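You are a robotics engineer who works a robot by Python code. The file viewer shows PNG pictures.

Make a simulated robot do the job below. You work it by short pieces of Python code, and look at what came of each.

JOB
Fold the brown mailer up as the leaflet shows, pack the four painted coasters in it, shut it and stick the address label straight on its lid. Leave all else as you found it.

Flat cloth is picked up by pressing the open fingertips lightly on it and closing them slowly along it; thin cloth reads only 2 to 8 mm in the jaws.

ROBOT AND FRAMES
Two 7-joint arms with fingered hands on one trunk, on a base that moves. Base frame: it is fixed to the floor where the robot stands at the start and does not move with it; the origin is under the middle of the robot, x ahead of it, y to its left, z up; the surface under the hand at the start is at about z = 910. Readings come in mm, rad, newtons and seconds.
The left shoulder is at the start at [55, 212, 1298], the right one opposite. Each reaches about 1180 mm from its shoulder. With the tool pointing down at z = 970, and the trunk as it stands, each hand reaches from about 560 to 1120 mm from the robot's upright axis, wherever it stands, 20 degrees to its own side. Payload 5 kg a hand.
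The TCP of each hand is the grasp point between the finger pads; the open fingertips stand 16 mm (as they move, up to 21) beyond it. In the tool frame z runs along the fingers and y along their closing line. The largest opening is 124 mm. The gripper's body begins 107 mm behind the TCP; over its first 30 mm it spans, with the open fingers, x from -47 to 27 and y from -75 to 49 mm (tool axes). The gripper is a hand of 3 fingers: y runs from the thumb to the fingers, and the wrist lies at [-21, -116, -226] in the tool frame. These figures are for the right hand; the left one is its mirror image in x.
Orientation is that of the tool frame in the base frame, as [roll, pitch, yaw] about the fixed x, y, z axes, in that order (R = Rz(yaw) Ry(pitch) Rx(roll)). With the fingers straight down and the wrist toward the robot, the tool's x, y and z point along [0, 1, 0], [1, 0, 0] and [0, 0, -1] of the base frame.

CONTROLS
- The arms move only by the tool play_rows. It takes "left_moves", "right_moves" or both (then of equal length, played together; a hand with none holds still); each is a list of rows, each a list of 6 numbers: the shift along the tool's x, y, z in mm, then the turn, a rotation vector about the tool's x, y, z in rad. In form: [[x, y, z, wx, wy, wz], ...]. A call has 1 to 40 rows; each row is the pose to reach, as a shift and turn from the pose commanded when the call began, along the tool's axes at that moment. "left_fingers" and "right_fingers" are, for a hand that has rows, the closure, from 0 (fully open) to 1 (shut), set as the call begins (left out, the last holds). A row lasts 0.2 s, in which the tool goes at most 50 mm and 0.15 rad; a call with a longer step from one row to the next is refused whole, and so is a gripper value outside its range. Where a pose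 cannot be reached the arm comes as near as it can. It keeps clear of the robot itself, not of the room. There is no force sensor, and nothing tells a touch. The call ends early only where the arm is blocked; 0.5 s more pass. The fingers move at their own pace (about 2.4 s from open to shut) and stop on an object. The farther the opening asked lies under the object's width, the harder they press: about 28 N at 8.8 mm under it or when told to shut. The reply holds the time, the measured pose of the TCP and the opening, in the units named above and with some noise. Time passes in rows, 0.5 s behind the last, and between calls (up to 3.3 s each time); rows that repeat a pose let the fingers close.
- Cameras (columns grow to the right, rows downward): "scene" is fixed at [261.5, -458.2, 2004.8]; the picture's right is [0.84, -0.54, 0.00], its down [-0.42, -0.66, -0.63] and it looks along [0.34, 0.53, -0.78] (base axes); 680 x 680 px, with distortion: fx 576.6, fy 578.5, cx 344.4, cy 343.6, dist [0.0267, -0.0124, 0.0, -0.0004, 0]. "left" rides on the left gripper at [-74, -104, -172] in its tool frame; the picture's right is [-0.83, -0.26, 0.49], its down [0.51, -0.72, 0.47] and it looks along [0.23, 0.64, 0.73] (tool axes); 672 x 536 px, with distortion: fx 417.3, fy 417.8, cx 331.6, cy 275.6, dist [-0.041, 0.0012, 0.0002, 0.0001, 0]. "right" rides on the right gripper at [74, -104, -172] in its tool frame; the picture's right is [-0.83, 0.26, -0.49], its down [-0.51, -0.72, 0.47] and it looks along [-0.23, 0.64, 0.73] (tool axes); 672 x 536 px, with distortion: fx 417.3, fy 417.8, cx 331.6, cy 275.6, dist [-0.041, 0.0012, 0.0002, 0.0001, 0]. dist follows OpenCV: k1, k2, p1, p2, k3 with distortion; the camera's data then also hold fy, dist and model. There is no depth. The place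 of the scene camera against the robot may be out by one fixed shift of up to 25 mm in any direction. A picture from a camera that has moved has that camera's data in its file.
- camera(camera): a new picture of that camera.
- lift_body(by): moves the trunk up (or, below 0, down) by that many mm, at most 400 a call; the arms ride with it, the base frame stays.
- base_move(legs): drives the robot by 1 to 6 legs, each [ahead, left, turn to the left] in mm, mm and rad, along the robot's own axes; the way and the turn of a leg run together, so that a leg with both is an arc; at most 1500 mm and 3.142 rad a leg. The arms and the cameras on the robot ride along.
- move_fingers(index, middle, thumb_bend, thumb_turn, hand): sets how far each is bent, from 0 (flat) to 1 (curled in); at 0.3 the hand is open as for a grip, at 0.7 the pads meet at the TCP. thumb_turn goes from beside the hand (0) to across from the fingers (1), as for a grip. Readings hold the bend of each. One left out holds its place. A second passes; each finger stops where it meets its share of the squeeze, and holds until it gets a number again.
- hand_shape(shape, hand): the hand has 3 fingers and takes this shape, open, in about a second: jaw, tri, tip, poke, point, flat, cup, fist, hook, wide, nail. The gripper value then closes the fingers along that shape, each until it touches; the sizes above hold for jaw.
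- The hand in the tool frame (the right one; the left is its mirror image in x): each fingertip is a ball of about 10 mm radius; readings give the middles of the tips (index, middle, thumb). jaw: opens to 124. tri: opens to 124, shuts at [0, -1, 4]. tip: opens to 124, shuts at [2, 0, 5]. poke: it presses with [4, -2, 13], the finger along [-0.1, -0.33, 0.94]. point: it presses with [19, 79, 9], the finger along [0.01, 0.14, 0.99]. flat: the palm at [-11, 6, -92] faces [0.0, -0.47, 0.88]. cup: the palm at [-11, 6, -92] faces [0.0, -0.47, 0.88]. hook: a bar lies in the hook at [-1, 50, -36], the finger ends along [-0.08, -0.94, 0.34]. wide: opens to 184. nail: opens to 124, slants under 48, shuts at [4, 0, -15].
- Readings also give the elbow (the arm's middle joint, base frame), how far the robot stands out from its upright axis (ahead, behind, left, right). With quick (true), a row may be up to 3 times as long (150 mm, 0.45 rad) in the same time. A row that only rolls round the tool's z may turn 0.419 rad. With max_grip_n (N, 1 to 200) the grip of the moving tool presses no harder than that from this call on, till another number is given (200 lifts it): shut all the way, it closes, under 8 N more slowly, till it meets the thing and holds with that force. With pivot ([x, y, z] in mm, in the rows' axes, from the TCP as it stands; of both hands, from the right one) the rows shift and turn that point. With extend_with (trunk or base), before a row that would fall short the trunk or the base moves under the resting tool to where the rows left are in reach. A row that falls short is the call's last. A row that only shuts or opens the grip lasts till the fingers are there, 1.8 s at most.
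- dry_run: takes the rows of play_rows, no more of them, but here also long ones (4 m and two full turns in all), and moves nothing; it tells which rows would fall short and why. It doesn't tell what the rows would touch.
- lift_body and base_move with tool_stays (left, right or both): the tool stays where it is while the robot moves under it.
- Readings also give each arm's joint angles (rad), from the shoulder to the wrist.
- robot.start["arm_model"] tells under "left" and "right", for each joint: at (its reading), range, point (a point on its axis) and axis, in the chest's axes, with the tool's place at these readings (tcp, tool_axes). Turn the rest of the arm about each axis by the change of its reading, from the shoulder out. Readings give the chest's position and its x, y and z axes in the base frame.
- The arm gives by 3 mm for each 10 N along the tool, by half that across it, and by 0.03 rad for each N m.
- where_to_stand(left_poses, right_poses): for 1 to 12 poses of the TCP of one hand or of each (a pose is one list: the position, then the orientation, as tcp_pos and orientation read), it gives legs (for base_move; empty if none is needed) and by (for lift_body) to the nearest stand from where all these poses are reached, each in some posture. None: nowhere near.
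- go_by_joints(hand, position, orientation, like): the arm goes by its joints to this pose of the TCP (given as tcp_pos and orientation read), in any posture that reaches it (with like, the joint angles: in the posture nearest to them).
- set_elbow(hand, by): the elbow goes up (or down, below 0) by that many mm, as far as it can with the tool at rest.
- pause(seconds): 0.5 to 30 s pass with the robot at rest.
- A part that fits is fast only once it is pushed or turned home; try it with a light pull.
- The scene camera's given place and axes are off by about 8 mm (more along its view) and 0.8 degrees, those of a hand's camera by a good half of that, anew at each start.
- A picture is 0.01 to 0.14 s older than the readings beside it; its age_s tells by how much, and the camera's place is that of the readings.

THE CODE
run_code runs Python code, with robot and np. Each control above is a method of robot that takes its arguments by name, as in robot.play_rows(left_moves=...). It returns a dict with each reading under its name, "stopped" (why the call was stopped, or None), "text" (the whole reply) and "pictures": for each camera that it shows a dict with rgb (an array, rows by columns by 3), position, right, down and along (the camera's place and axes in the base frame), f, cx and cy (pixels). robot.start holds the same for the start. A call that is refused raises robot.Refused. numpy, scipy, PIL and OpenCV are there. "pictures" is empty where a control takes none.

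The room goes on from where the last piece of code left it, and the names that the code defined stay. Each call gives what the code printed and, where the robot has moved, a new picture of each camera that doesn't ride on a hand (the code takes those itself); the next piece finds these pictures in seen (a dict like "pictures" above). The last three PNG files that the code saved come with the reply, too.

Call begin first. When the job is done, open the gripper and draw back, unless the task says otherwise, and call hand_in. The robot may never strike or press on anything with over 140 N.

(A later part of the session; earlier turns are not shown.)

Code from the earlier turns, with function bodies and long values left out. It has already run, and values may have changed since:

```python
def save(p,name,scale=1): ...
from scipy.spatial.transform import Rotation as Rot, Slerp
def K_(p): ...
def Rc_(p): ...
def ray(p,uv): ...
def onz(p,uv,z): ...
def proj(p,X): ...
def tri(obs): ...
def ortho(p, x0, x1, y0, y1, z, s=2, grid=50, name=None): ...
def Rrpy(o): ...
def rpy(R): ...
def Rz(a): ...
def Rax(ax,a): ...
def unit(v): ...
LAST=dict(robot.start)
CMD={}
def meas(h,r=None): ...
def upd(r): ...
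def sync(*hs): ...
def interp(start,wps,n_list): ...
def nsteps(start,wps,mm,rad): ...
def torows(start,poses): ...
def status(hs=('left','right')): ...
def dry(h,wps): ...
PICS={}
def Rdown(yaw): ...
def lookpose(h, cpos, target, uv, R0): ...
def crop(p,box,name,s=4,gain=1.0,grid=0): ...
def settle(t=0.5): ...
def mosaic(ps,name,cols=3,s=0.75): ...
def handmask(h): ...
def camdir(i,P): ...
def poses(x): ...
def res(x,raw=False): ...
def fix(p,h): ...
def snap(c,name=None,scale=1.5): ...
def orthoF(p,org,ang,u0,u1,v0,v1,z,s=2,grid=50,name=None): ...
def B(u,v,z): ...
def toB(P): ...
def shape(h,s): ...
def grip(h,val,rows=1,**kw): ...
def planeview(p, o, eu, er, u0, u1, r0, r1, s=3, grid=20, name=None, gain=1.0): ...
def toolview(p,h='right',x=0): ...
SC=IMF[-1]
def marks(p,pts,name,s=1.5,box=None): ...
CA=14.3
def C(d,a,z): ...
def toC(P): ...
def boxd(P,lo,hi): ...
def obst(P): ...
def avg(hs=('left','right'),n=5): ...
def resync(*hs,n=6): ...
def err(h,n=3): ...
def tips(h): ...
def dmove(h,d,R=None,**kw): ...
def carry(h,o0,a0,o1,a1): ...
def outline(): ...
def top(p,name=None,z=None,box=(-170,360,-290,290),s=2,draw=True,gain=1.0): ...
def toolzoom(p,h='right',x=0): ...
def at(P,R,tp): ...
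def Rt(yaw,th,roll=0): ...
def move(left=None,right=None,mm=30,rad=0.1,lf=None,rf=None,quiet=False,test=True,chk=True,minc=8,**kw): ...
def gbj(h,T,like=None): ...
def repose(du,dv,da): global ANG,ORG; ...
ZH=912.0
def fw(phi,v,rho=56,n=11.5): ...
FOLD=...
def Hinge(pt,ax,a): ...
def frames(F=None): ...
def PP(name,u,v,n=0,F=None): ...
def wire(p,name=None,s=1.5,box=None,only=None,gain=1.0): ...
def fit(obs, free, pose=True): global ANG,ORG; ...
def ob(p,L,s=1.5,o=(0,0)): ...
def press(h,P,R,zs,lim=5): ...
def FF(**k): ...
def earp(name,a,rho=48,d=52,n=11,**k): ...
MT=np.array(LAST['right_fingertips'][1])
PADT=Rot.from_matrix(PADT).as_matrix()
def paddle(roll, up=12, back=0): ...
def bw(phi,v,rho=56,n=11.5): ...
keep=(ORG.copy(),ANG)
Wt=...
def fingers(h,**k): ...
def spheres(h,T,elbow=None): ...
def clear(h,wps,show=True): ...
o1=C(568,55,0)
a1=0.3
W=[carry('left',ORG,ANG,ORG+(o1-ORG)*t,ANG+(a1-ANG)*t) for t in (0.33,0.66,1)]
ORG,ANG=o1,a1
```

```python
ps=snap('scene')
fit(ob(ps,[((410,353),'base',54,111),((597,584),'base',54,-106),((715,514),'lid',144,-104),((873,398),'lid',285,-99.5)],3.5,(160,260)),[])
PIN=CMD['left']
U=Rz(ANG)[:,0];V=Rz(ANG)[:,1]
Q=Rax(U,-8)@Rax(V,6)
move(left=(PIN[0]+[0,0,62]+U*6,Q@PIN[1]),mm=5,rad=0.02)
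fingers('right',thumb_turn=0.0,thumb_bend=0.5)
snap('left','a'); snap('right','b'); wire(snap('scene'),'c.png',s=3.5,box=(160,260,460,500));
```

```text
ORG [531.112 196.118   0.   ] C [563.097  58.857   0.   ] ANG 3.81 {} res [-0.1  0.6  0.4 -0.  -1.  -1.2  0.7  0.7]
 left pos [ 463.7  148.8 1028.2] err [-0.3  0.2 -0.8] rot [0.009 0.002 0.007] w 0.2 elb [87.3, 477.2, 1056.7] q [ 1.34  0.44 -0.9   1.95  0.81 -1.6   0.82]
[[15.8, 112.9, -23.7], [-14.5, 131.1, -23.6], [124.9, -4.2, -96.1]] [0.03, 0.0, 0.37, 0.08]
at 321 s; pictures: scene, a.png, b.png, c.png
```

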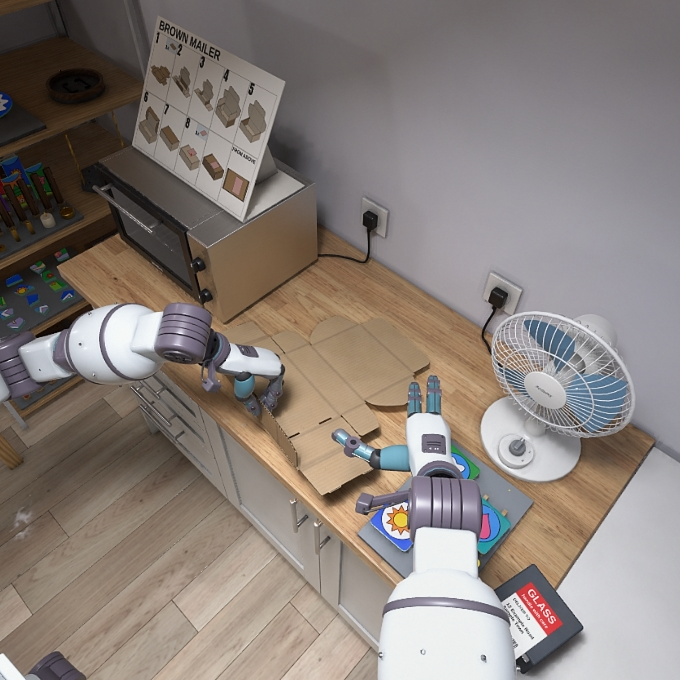

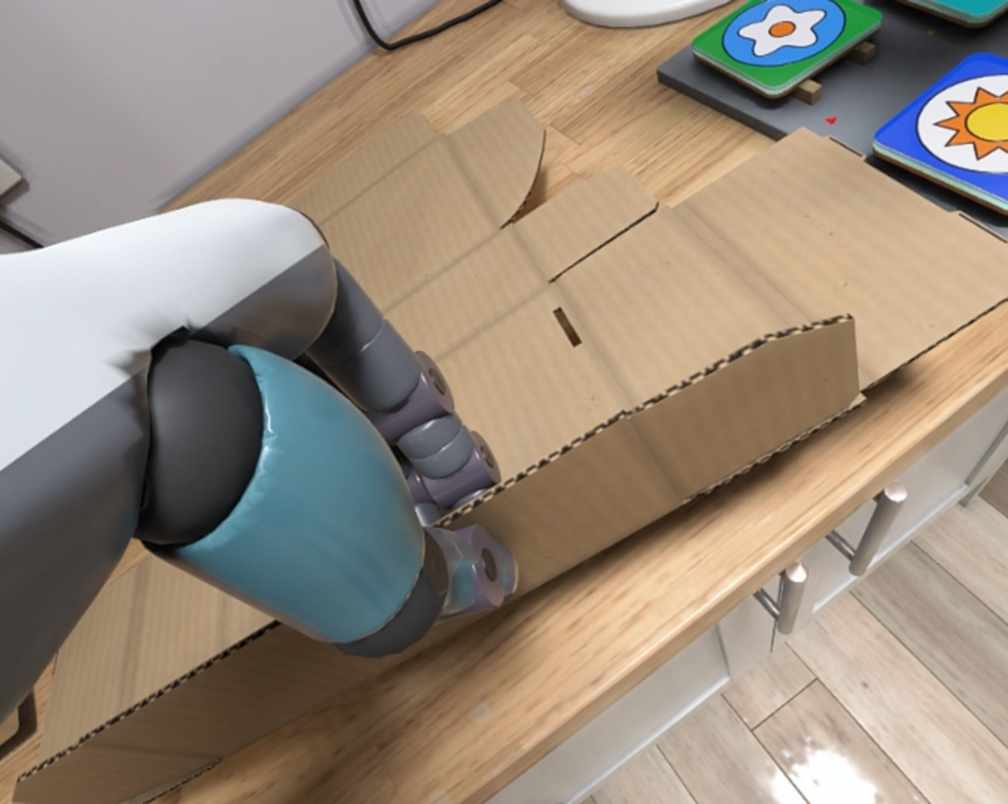

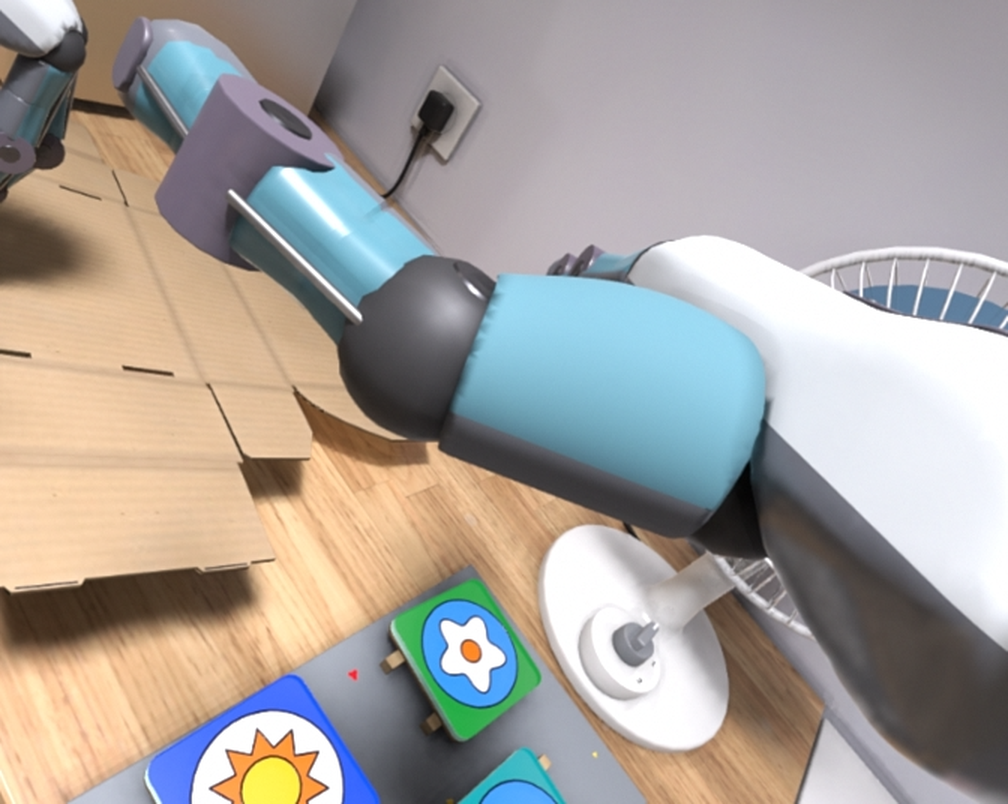

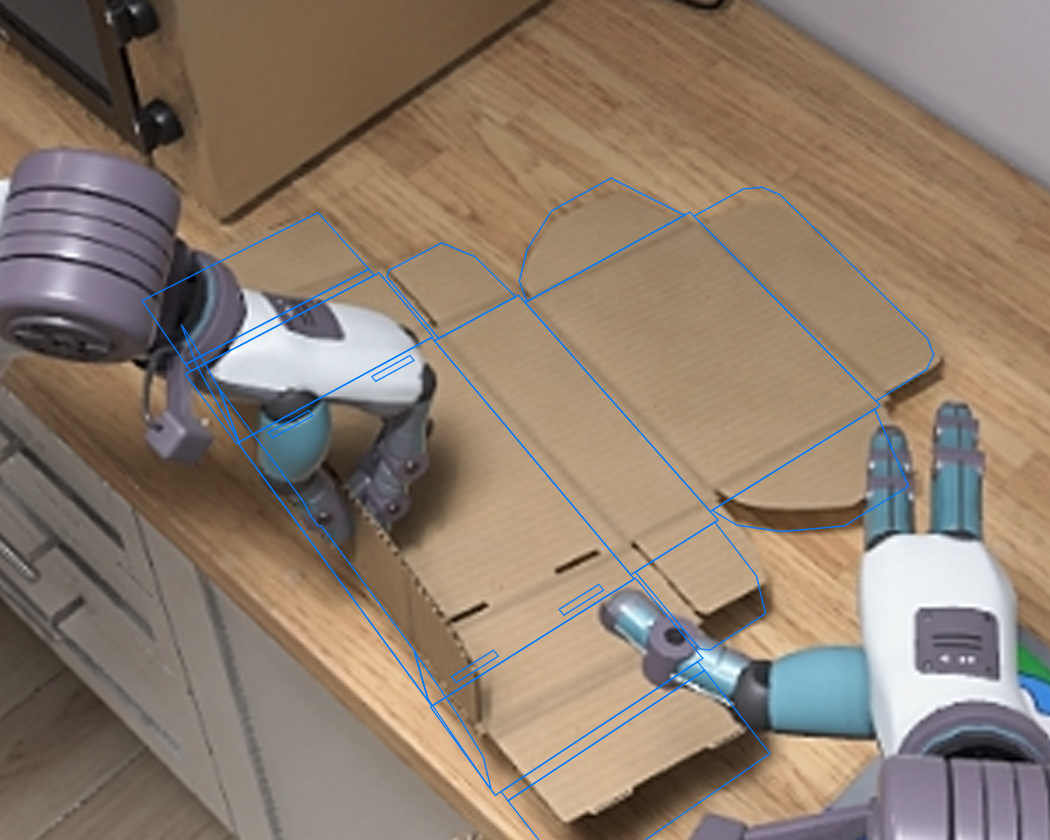

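```python
pa,pb=PICS['a'],PICS['b']; ps=snap('scene')
def T3(*L):
    X,e=tri(L); return toB(X).round(1),np.round(e,1)
sc_=lambda x,y:(ps,np.array([x,y])/3.5+[160,260]); a_=lambda x,y:(pa,np.array([x,y])/1.5); b_=lambda x,y:(pb,np.array([x,y])/1.5)
print('lid corner',T3(sc_(720,492),a_(502,227),b_(296,388)))
print('ear root',T3(sc_(635,542),a_(551,280),b_(209,384)))
print('ear tip',T3(sc_(708,613),a_(658,203),b_(244,458)))
print('ear tip2',T3(sc_(758,587),a_(622,167),b_(310,458)))
print('inner corner',T3(sc_(748,727),a_(803,128),b_(274,560)))
print('tuck root',T3(sc_(885,398),a_(437,135)))
```

```text
lid corner (array([ 138.5, -116.5,  954.2]), array([0.4, 1.3, 1.7]))
ear root (array([  69.4, -121.2,  965.7]), array([0.5, 1.5, 1. ]))
ear tip (array([  70.8, -187.6,  973.5]), array([1.8, 0.8, 1.3]))
ear tip2 (array([ 111.6, -189.4,  969.7]), array([2.8, 0.6, 3. ]))
inner corner (array([  50.9, -261. ,  985.1]), array([7.8, 3.1, 5.7]))
tuck root (array([ 274.7, -115.5,  943.5]), array([0.8, 0.8]))
at 321 s; pictures: none, as the robot has not moved
```

```python
W=[at(B(120,-230,1080),paddle(60,25),MT),at(B(155,-215,1010),paddle(15,20),MT),at(B(160,-205,950),paddle(0,15),MT)]
clear('right',W); move(right=W,mm=20)
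resync('right',n=4)
move(right=at(B(160,-200,927),paddle(0,12),MT),mm=8)
print(toB(tips('right')))
snap('left','a'); snap('right','b');
```

```text
clear right {'oven': (497, 14), 'leaf': (514, 13), 'fan': (-24, 15), 'counter': (65, 5), 'mat': (32, 5), 'wall': (229, 15), 'other': 189} (189, 15, 1)
CLEARANCE right {'oven': (497, 14), 'leaf': (514, 13), 'fan': (-24, 15), 'counter': (65, 5), 'mat': (32, 5), 'wall': (229, 15), 'other': 189}
Traceback (most recent call last):
  File "code48", line 3, in <module>
    clear('right',W); move(right=W,mm=20)
                      ~~~~^^^^^^^^^^^^^^^
  File "code27", line 8, in move
    if bad: print('CLEARANCE',h,c); raise RuntimeError('clearance')
                                    ^^^^^^^^^^^^^^^^^^^^^^^^^^^^^^^
RuntimeError: clearance
at 321 s; pictures: none, as the robot has not moved
```

```python
W=[at(B(90,-200,1080),paddle(75,22),MT),at(B(130,-170,1030),paddle(35,15),MT),at(B(155,-175,1000),paddle(5,12),MT),at(B(160,-200,975),paddle(0,12),MT),at(B(160,-200,945),paddle(0,12),MT)]
for i in range(len(W)):
    P,rs=spheres('right',W[i]); print({k:(round(float((d-rs).min())),int((d-rs).argmin())) for k,d in obst(P).items() if k in('fan','mat')},toC(P[15]),toC(P[1]))
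clear('right',W);
```

```text
{'fan': (172, 5), 'mat': (147, 14)} [ 582.214 -225.3   1271.962] [ 519.114 -344.807 1278.89 ]
{'fan': (41, 15), 'mat': (113, 5)} [ 720.793 -249.567 1189.583] [ 642.184 -356.687 1215.227]
{'fan': (-26, 15), 'mat': (77, 5)} [ 792.573 -288.469 1097.528] [ 719.445 -391.516 1145.956]
{'fan': (-12, 15), 'mat': (51, 5)} [ 797.94  -317.409 1060.858] [ 727.199 -419.937 1113.73 ]
{'fan': (16, 15), 'mat': (21, 5)} [ 797.94  -317.409 1030.858] [ 727.199 -419.937 1083.73 ]
clear right {'oven': (457, 14), 'leaf': (471, 13), 'fan': (-26, 15), 'counter': (54, 5), 'mat': (21, 5), 'wall': (229, 15), 'other': 164} (164, 13, 5)
at 321 s; pictures: none, as the robot has not moved
```

```python
fingers('right',thumb_turn=0.9,thumb_bend=0.3); settle(1.0); print(LAST['right_fingertips'])
W=[at(B(110,-215,1080),paddle(60,25),MT),at(B(150,-210,1010),paddle(15,20),MT),at(B(160,-205,950),paddle(0,15),MT)]
clear('right',W); move(right=W,mm=20)
resync('right',n=4)
MT=np.array(LAST['right_fingertips'][1])
move(right=at(B(160,-200,927),paddle(0,13),MT),mm=8,minc=0)
print(toB(tips('right')))
snap('left','a'); snap('right','b');
```

```text
[[15.8, 112.9, -23.7], [-14.5, 131.1, -23.6], [94.2, -66.6, -29.3]] [0.03, 0.0, 0.32, 0.47]
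[[15.8, 112.9, -23.7], [-14.5, 131.1, -23.6], [36.0, -75.0, -1.2]]
clear right {'oven': (495, 13), 'leaf': (499, 13), 'fan': (23, 1), 'counter': (65, 5), 'mat': (32, 5), 'wall': (288, 1), 'other': 190} (190, 13, 5)
 right pos [ 719.   -30.8 1078.6] err [-2.1 -0.5 -0.3] rot [-0.003 -0.    -0.003] w 174.1 elb [312.2, -460.3, 1122.2] q [ 1.29  0.9  -0.9   1.17  2.51 -1.15  1.63]
resync right [-1.9 -0.6 -0.1] [-0.003 -0.001 -0.003]
 right pos [ 721.4  -28.9 1054.3] err [ 0.3  0.9 -0.4] rot [ 0.001 -0.001  0.005] w 174.1 elb [309.7, -448.2, 1092.4] q [ 1.23  0.84 -0.81  1.12  2.49 -1.19  1.59]
[[ 190.648 -207.225  942.888]
 [ 160.319 -199.077  926.667]
 [ 194.001 -268.187 1121.286]]
at 334 s; pictures: scene, a.png, b.png
```

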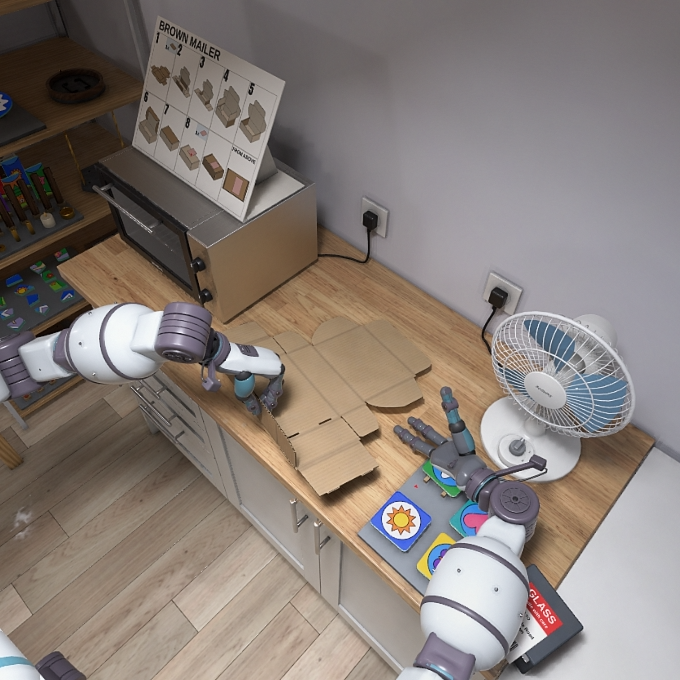

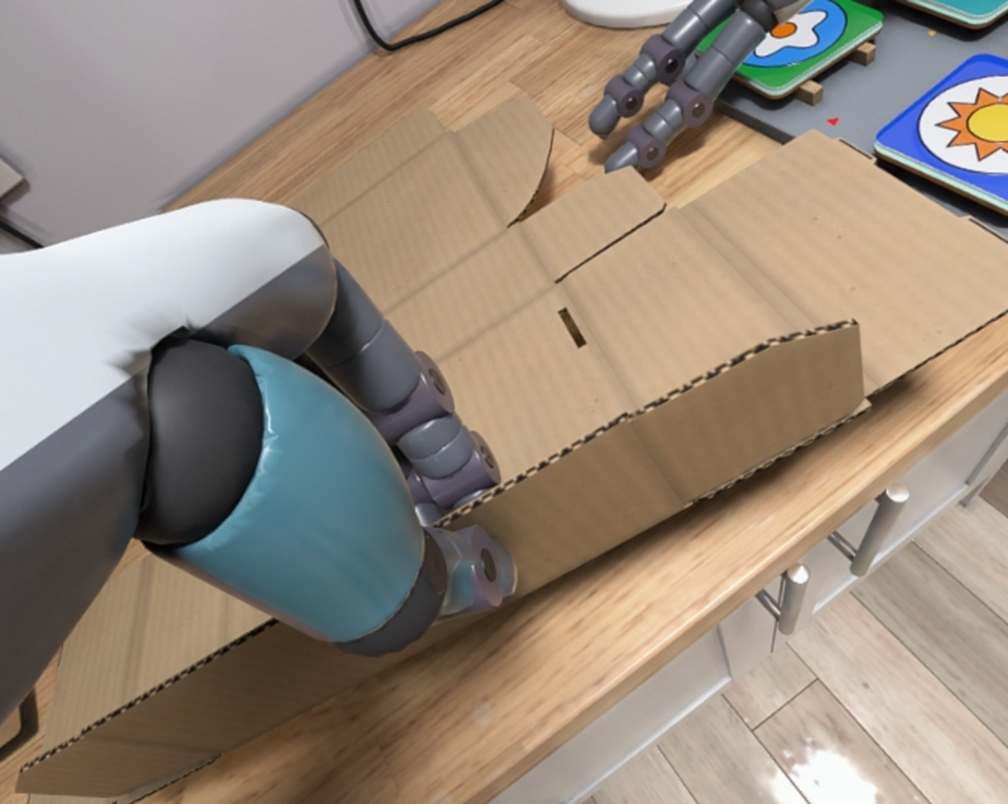

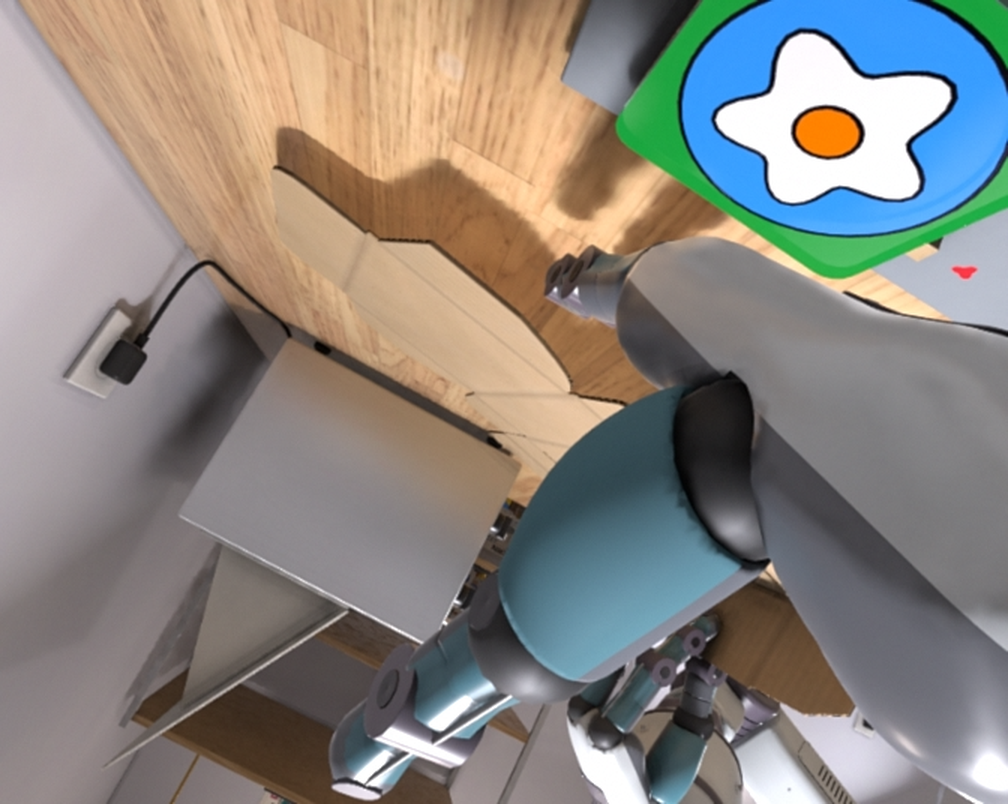

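```python
move(left=(CMD['left'][0]+[0,0,15],Rax(U,-2.5)@Rax(V,1)@CMD['left'][1]),mm=5,rad=0.02)
move(right=at(B(160,-195,926),paddle(-12,13),MT),mm=8,minc=0)
print(toB(tips('right')))
W=[at(B(160,-150,926),paddle(-12,13),MT)]
move(right=W,mm=6,minc=0)
snap('left','a')
move(right=at(B(160,-78,926),paddle(-12,11),MT),mm=6,minc=0)
print(toB(tips('right')))
snap('left','b'); snap('right','c');
```

```text
left pos [ 464.2  148.5 1044. ] err [ 0.2 -0.1  0. ] rot [ 0.008 -0.002  0.009] w 0.2 elb [89.5, 478.2, 1062.6] q [ 1.34  0.44 -0.87  1.94  0.86 -1.61  0.82]
 right pos [ 745.3  -23.6 1049.5] err [0.8 0.9 1.2] rot [ 0.005 -0.002  0.002] w 174.1 elb [319.2, -433.1, 1096.5] q [ 1.27  0.82 -0.84  1.06  2.5  -1.19  1.78]
[[ 193.548 -203.446  937.139]
 [ 161.016 -193.691  927.348]
 [ 229.739 -265.923 1111.324]]
CLEARANCE right {'oven': (443, 14), 'leaf': (493, 14), 'fan': (-1, 1), 'counter': (35, 5), 'mat': (1, 5), 'wall': (264, 1), 'other': 245}
Traceback (most recent call last):
  File "code51", line 6, in <module>
    move(right=W,mm=6,minc=0)
    ~~~~^^^^^^^^^^^^^^^^^^^^^
  File "code27", line 8, in move
    if bad: print('CLEARANCE',h,c); raise RuntimeError('clearance')
                                    ^^^^^^^^^^^^^^^^^^^^^^^^^^^^^^^
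RuntimeError: clearance
at 336 s; pictures: scene
```

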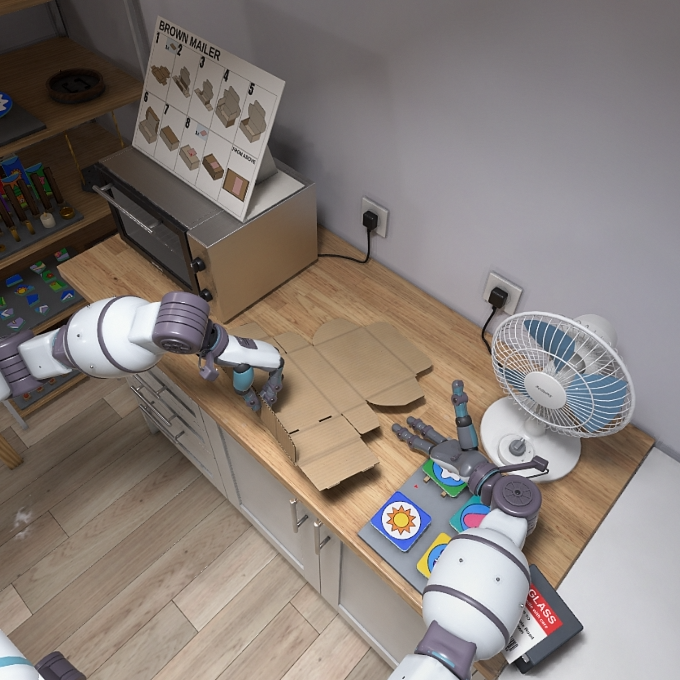

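```python
f=toC([849,-173,1191]); a=np.linspace(0,2*np.pi,40)
pts=[C(f[0]+t,f[1]+r*np.cos(x),f[2]-dz+r*np.sin(x)) for t,r,dz in [(55,140,0),(10,82,0)] for x in a]
marks(SC,pts,'d.png',4,(440,280,680,520))
_ob=obst
def obst(P):
    o=_ob(P); Q=toC(P); f=toC([849,-173,1191]); ds=[]
    for r,t in [(100,-3),(130,10),(146,28)]:
        rr=np.hypot(Q[:,1]-f[1],Q[:,2]-f[2])-r; aa=np.maximum(f[0]+t-Q[:,0],Q[:,0]-f[0]-200)
        ds.append(np.hypot(np.maximum(rr,0),np.maximum(aa,0))+np.minimum(np.maximum(rr,aa),0))
    o['fan']=np.min(ds,0); return o
W=[at(B(160,-150,926),paddle(-12,13),MT)]
clear('right',W)
move(right=W,mm=6,minc=0)
snap('left','a');
```

```text
clear right {'oven': (443, 14), 'leaf': (493, 14), 'fan': (16, 1), 'counter': (35, 5), 'mat': (1, 5), 'wall': (264, 1), 'other': 245} (245, 14, 13)
 right pos [ 741.5   20.5 1048.9] err [-0.   0.1  0.6] rot [ 0.003 -0.005  0.005] w 174.1 elb [325.9, -412.4, 1090.1] q [ 1.28  0.78 -0.85  1.09  2.46 -1.13  1.81]
at 338 s; pictures: scene, d.png, a.png
```

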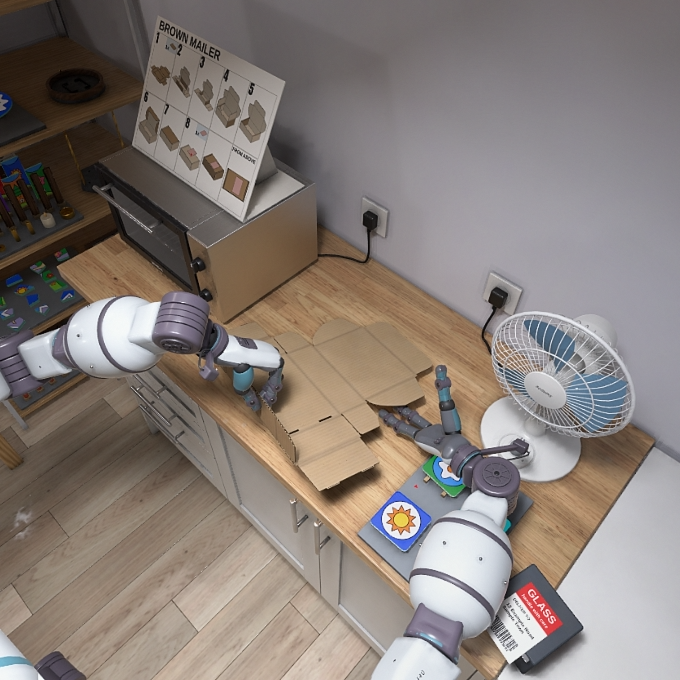

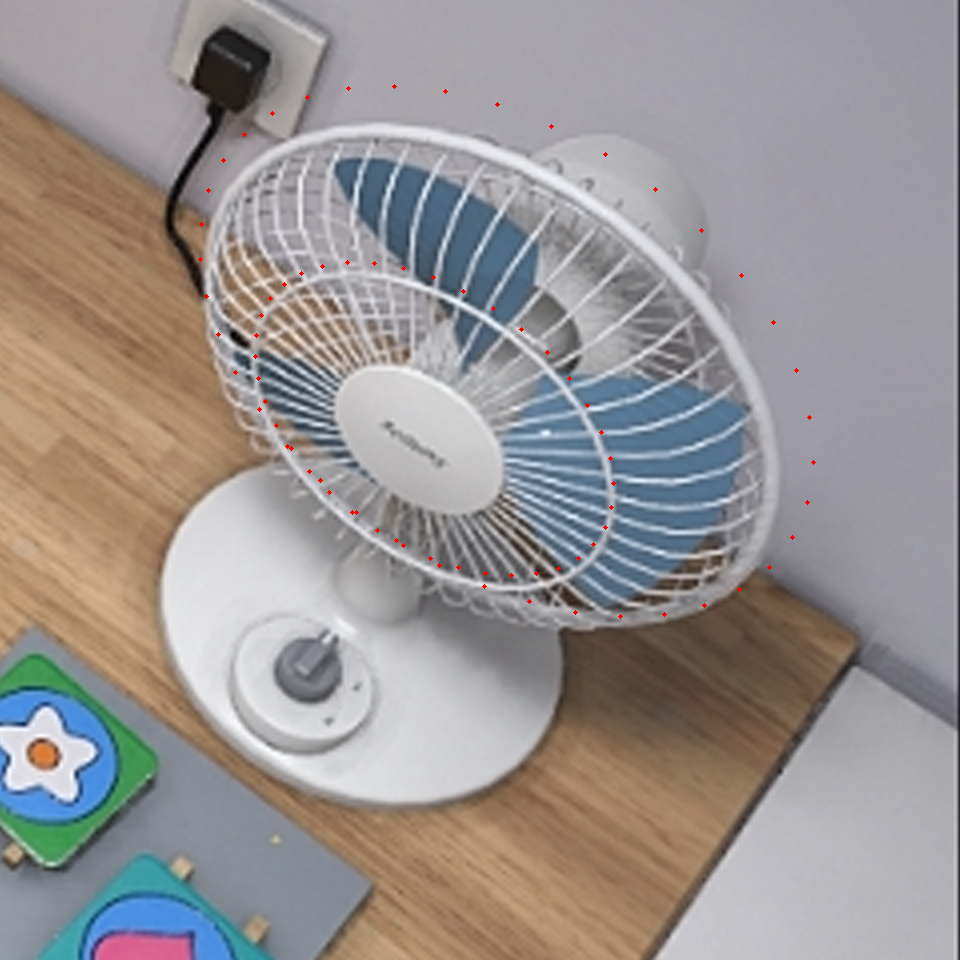

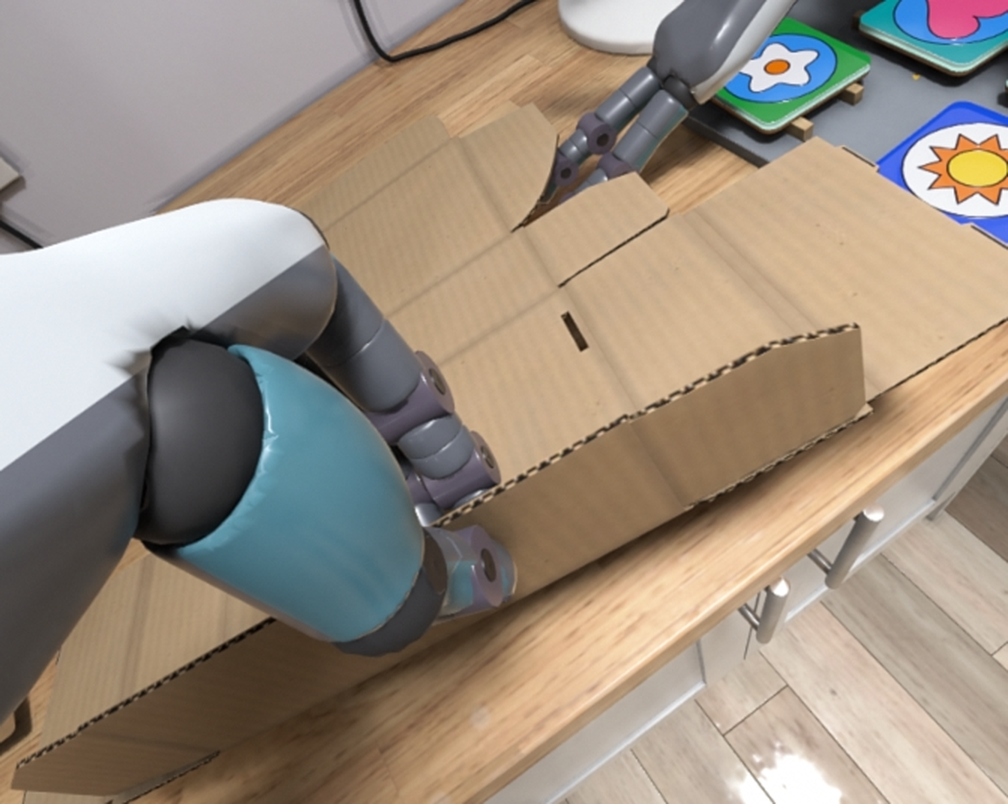

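```python
move(right=[at(B(160,-110,926),paddle(-10,11),MT),at(B(160,-80,927),paddle(-8,6),MT)],mm=6,minc=-3)
print(toB(tips('right')))
snap('left','a')
move(left=(PIN[0]+[0,0,-4],PIN[1]),mm=5,rad=0.02)
wire(snap('left'),'b.png'); wire(snap('scene'),'c.png',s=3.5,box=(160,260,460,500));
```

```text
right pos [ 731.1   77.7 1046. ] err [1.  2.3 0.1] rot [ 0.005 -0.001  0.001] w 174.1 elb [323.1, -370.7, 1053.0] q [ 1.22  0.66 -0.76  1.06  2.48 -1.11  1.7 ]
[[ 193.169  -87.948  938.008]
 [ 161.221  -77.28   927.29 ]
 [ 218.599 -171.02  1105.357]]
 left pos [458.2 149.8 963.3] err [0.1 1.6 0.3] rot [0.006 0.001 0.009] w 0.2 elb [65.0, 476.5, 1033.8] q [ 1.27  0.47 -1.02  2.    0.57 -1.54  0.83]
at 345 s; pictures: scene, a.png, b.png, c.png
```

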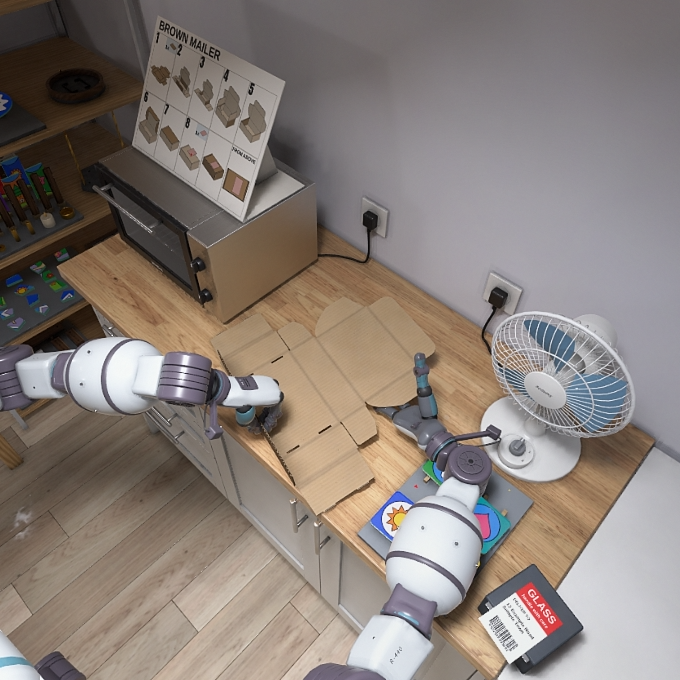

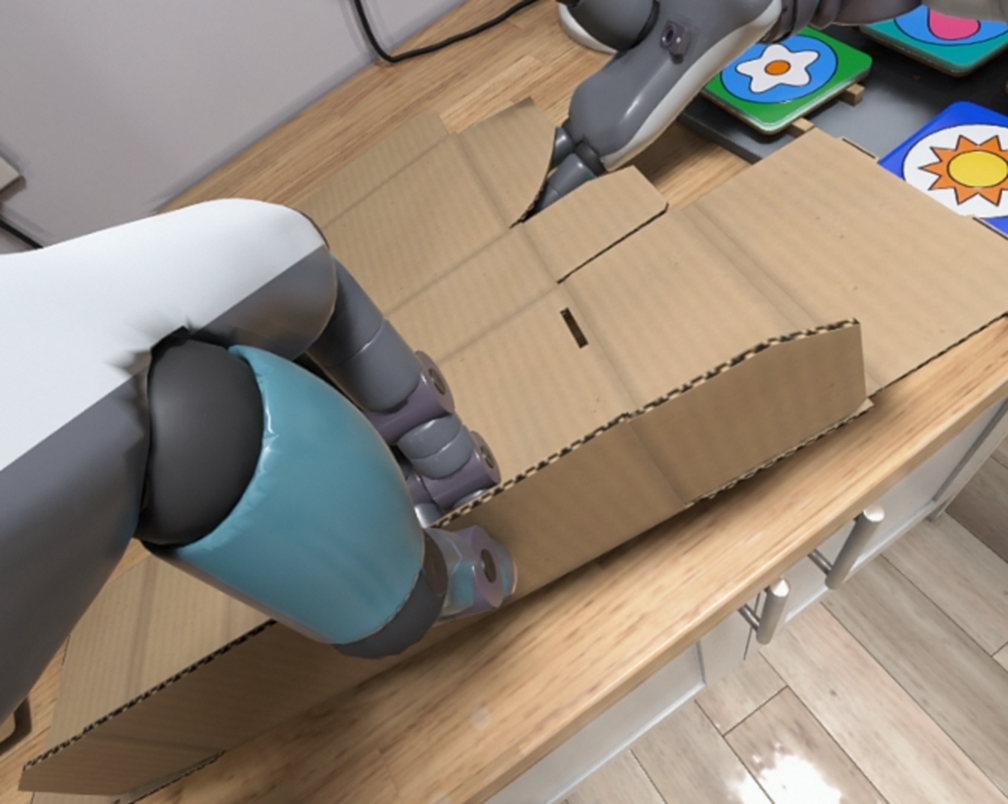

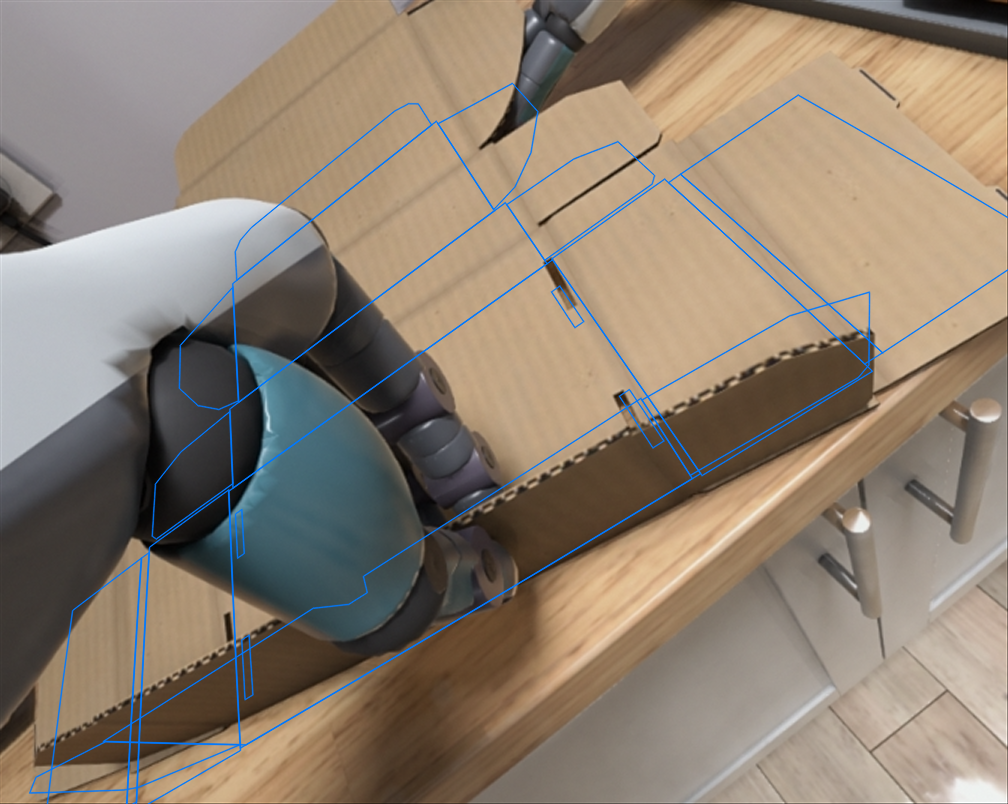

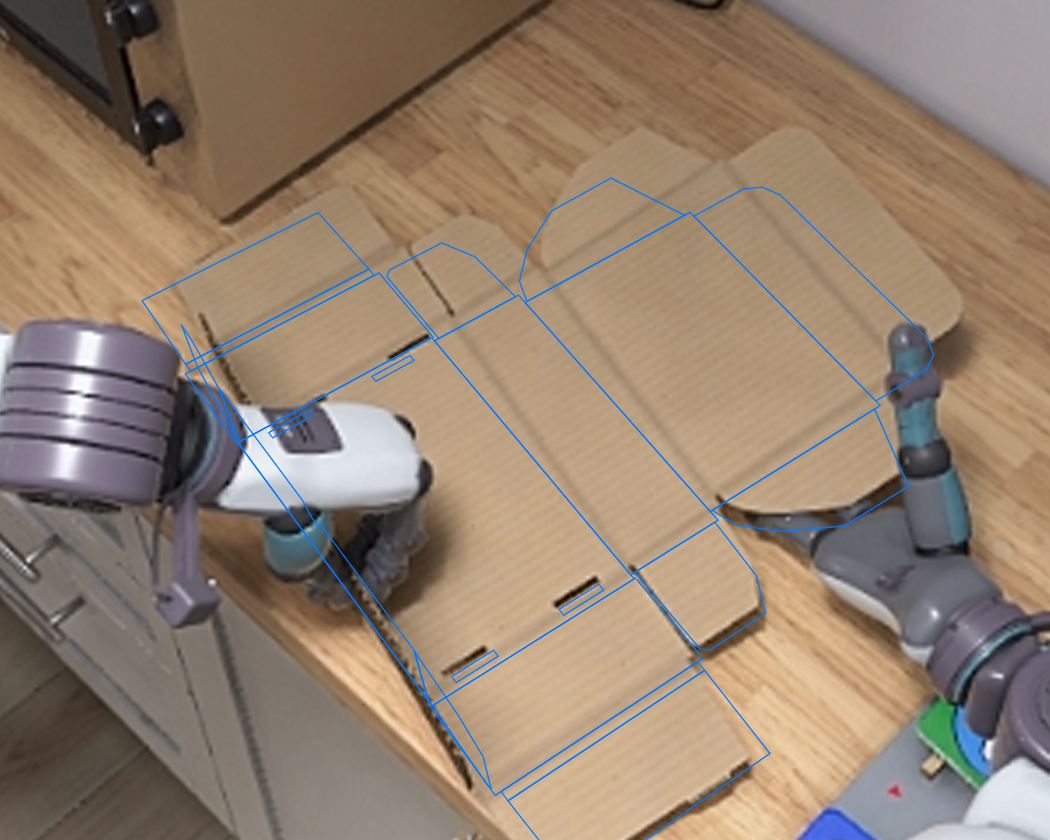

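```python
pu=toB(CMD['left'][0]); print(pu)
grip('left',0.72,rows=5)
ub=pu[0]-2+10-1.5; vv=pu[1]; RH=Rt(-2,-2)
move(left=[(B(ub+4,vv,958),RH),(B(ub+12,vv,940),RH),(B(ub+13,vv,932),RH)],mm=4)
press('left',B(ub+13,vv,0),RH,[927,924])
print(toB(tips('left')))
pl=snap('left');ps=snap('scene'); wire(pl,'b.png'); wire(ps,'c.png',s=3.5,box=(160,260,460,500));
```

```text
[-76.086 -42.974 963.   ]
grip 0.72 [[-8.3, 26.9, 5.2], [15.4, 27.3, 4.4], [0.3, -28.1, 3.2]] [0.59, 0.59, 0.59, 1.0] 34.9 None
 left pos [476.7 150.7 934.9] err [-0.8  1.2  2.9] rot [ 0.004 -0.007  0.007] w 34.6 elb [68.4, 463.6, 1030.1] q [ 1.27  0.44 -1.04  1.91  0.56 -1.51  0.83]
927 [0.1 0.7 6.5] [-0.001 -0.013  0.006] [[-7.8, 26.2, 4.8], [15.4, 27.3, 4.4], [-0.3, -28.1, 3.8]]
[[-31.186 -50.589 928.171]
 [-29.296 -27.534 928.723]
 [-85.109 -41.599 930.48 ]]
at 351 s; pictures: scene, b.png, c.png
```

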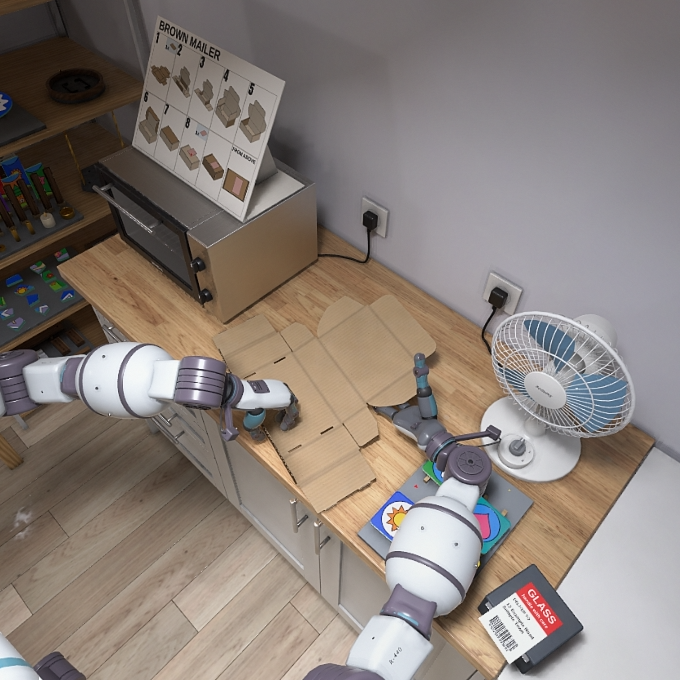

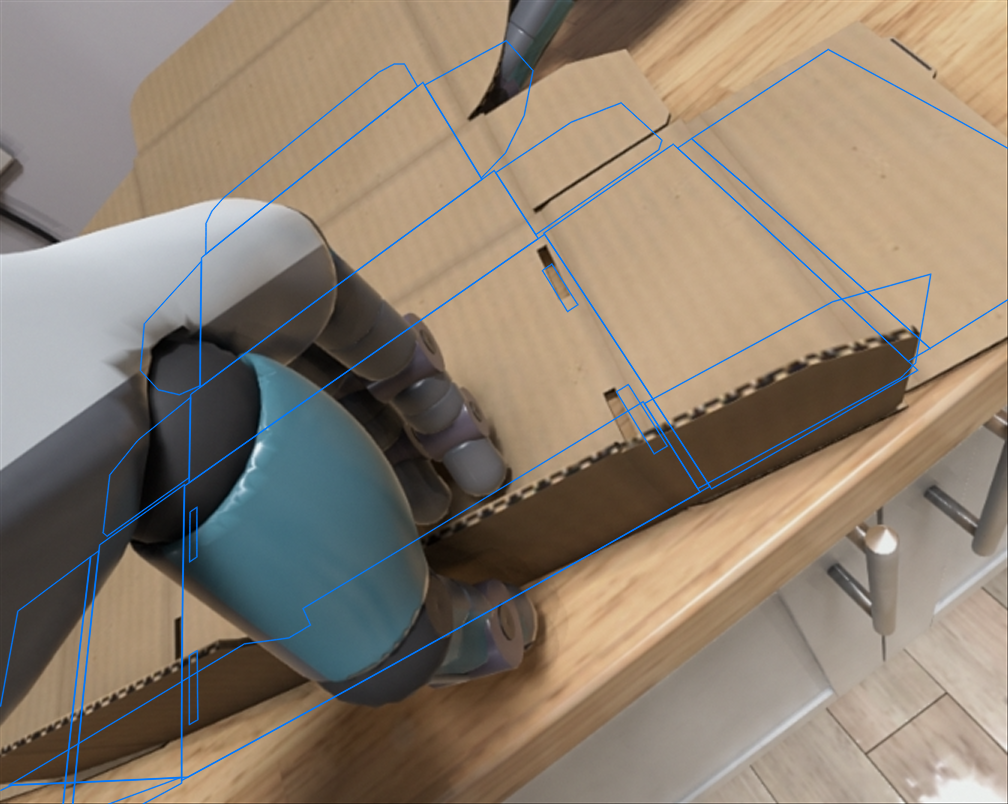

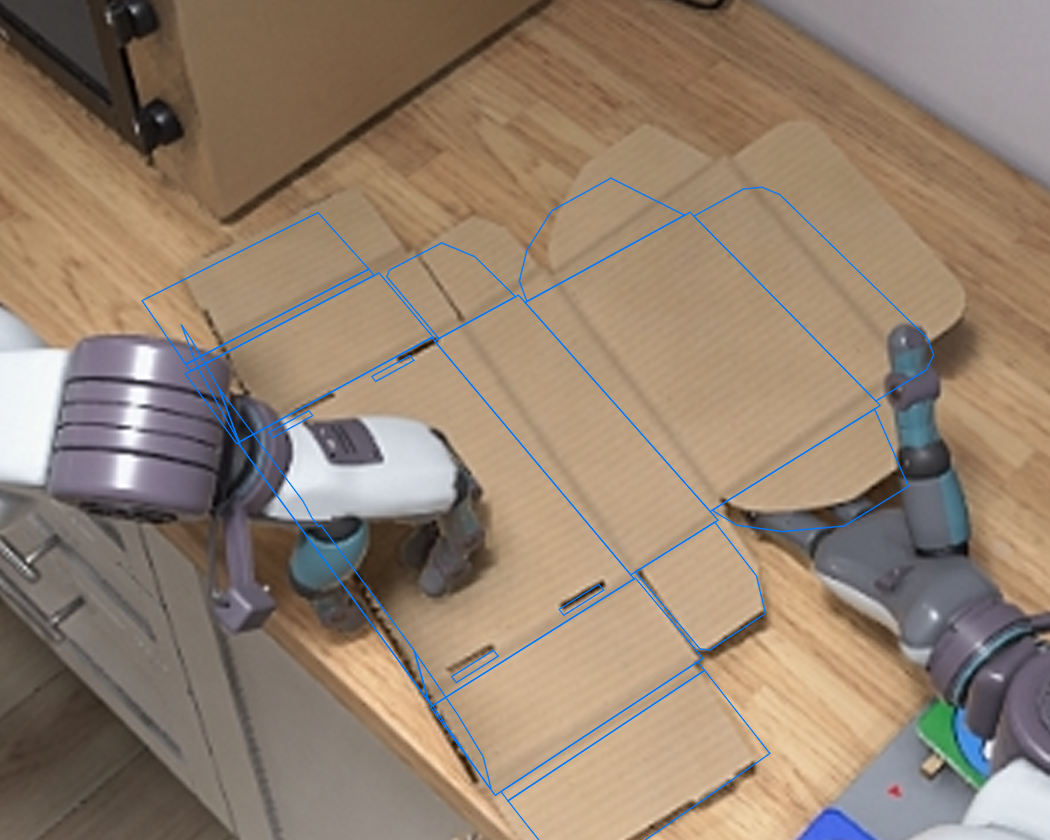

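```python
dmove('left',[0,0,18],mm=6,quiet=True)
move(left=(B(ub+20,vv,948),RH),mm=3,lf=0.6,quiet=True)
move(left=(B(ub+30,vv,950),RH),mm=3,lf=0.45,quiet=True)
move(left=(B(ub+35,vv,950),RH),mm=3,lf=0.35,quiet=True)
print(toB(tips('left')))
press('left',B(ub+35,vv,0),RH,[940,934,929,925,922],lim=7)
print(toB(tips('left')))
pl=snap('left');ps=snap('scene'); wire(pl,'b.png'); wire(ps,'c.png',s=3.5,box=(160,260,460,500));
```

```text
[[ 16.673 -53.059 944.54 ]
 [ 14.742 -28.592 944.036]
 [-88.421 -41.194 949.54 ]]
940 [0.6 0.4 2. ] [ 0.006 -0.003  0.005] [[-8.3, 50.6, 4.9], [15.5, 48.7, 5.7], [-0.2, -51.6, 3.4]]
934 [1.1 2.3 4.1] [ 0.003 -0.011  0.007] [[-8.7, 50.5, 4.8], [15.8, 49.7, 5.4], [-0.2, -51.6, 3.4]]
929 [1.9 2.3 4.2] [ 0.005 -0.015  0.012] [[-9.2, 49.6, 4.7], [16.4, 50.6, 4.4], [-0.2, -51.6, 3.4]]
925 [1.3 1.7 5.4] [ 0.008 -0.021  0.008] [[-8.6, 49.0, 5.3], [15.8, 51.2, 4.4], [-0.2, -51.6, 3.4]]
922 [3.  1.5 7.2] [ 0.009 -0.027  0.008] [[-9.4, 49.4, 5.1], [15.3, 50.0, 4.2], [-0.2, -51.6, 3.4]]
[[ 17.64  -52.372 923.65 ]
 [ 18.897 -27.704 924.743]
 [-83.068 -40.533 926.19 ]]
at 364 s; pictures: scene, b.png, c.png
```

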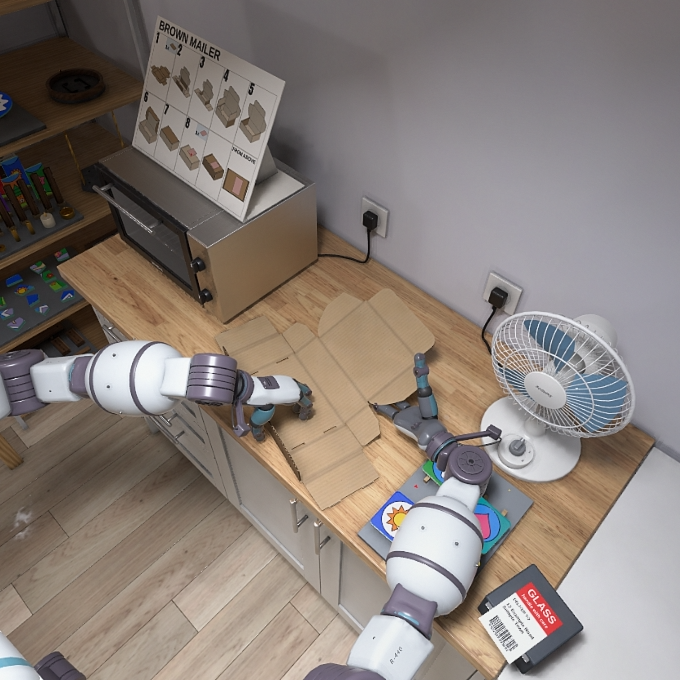

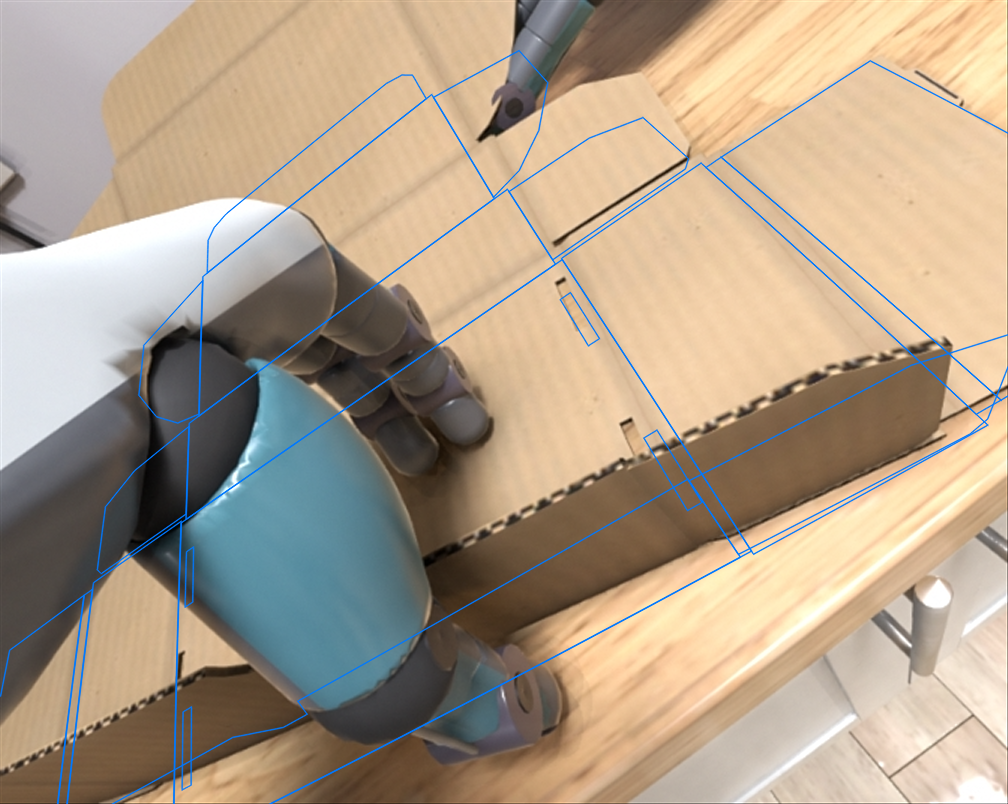

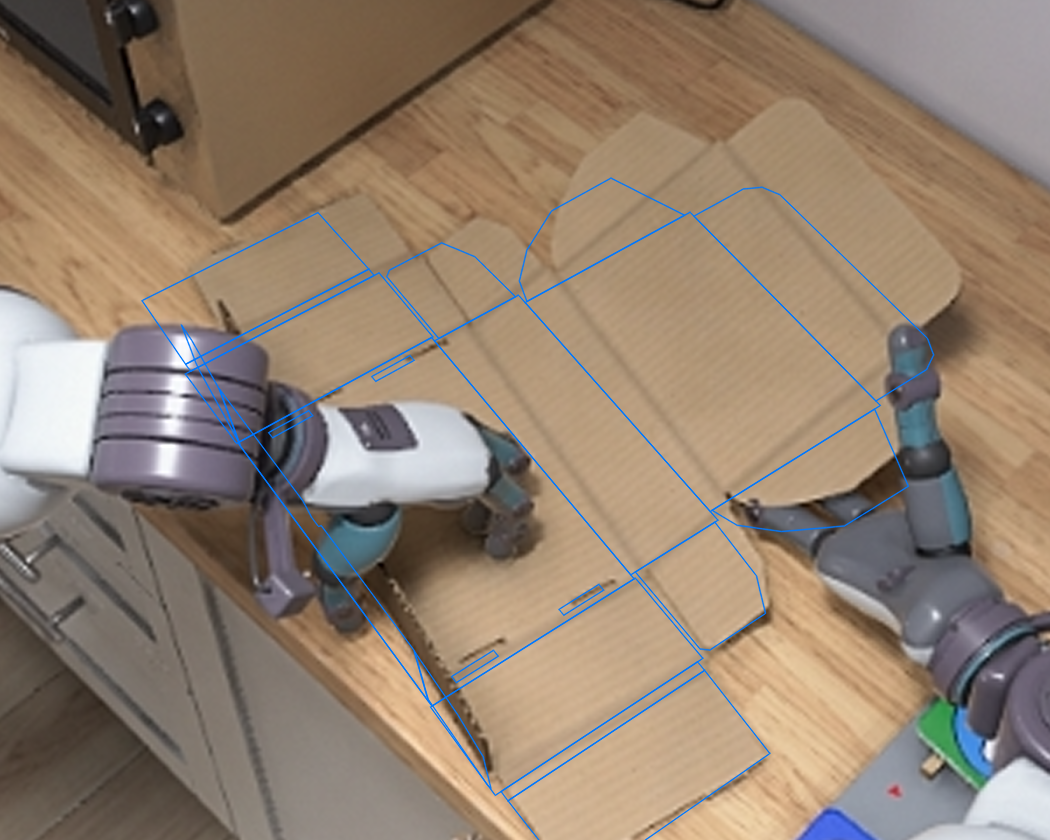

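```python
FOLD['back']=15
fit(ob(ps,[((446,341),'base',54,111),((614,581),'base',54,-106),((505,640),'base',-24,-106),((728,494),'lid',144,-104)],3.5,(160,260))+ob(pl,[((564,279),'base',54,-111),((631,418),'base',-24,-111),((479,139),'lid',144,-104),((554,243),'base',76,-113),((946,341),'earFR',-125,-182),((641,73),'earBR',125,-182)]),['back','front','earBR'])
print(toB(tips('right')),toB(tips('left')))
wire(pl,'b.png'); wire(ps,'c.png',s=3.5,box=(160,260,460,500));
```

```text
ORG [550.475 200.646   0.   ] C [582.978  58.462   0.   ] ANG -1.42 {'back': np.float64(23.3), 'front': np.float64(88.6), 'earBR': np.float64(-0.4)} res [ 0.7 -1.2 -0.5 -1.  -1.  -1.7 -0.1 -0.5  0.3 -1.  -1.4  0.2 -1.   0.8  0.1  1.   0.7 -0.6  1.6 -0.4]
[[ 179.768  -76.55   934.709]
 [ 147.061  -69.847  926.421]
 [ 212.64  -156.263 1107.876]] [[  3.094 -55.551 923.65 ]
 [  2.098 -30.871 924.743]
 [-98.273 -52.939 926.19 ]]
at 364 s; pictures: b.png, c.png
```

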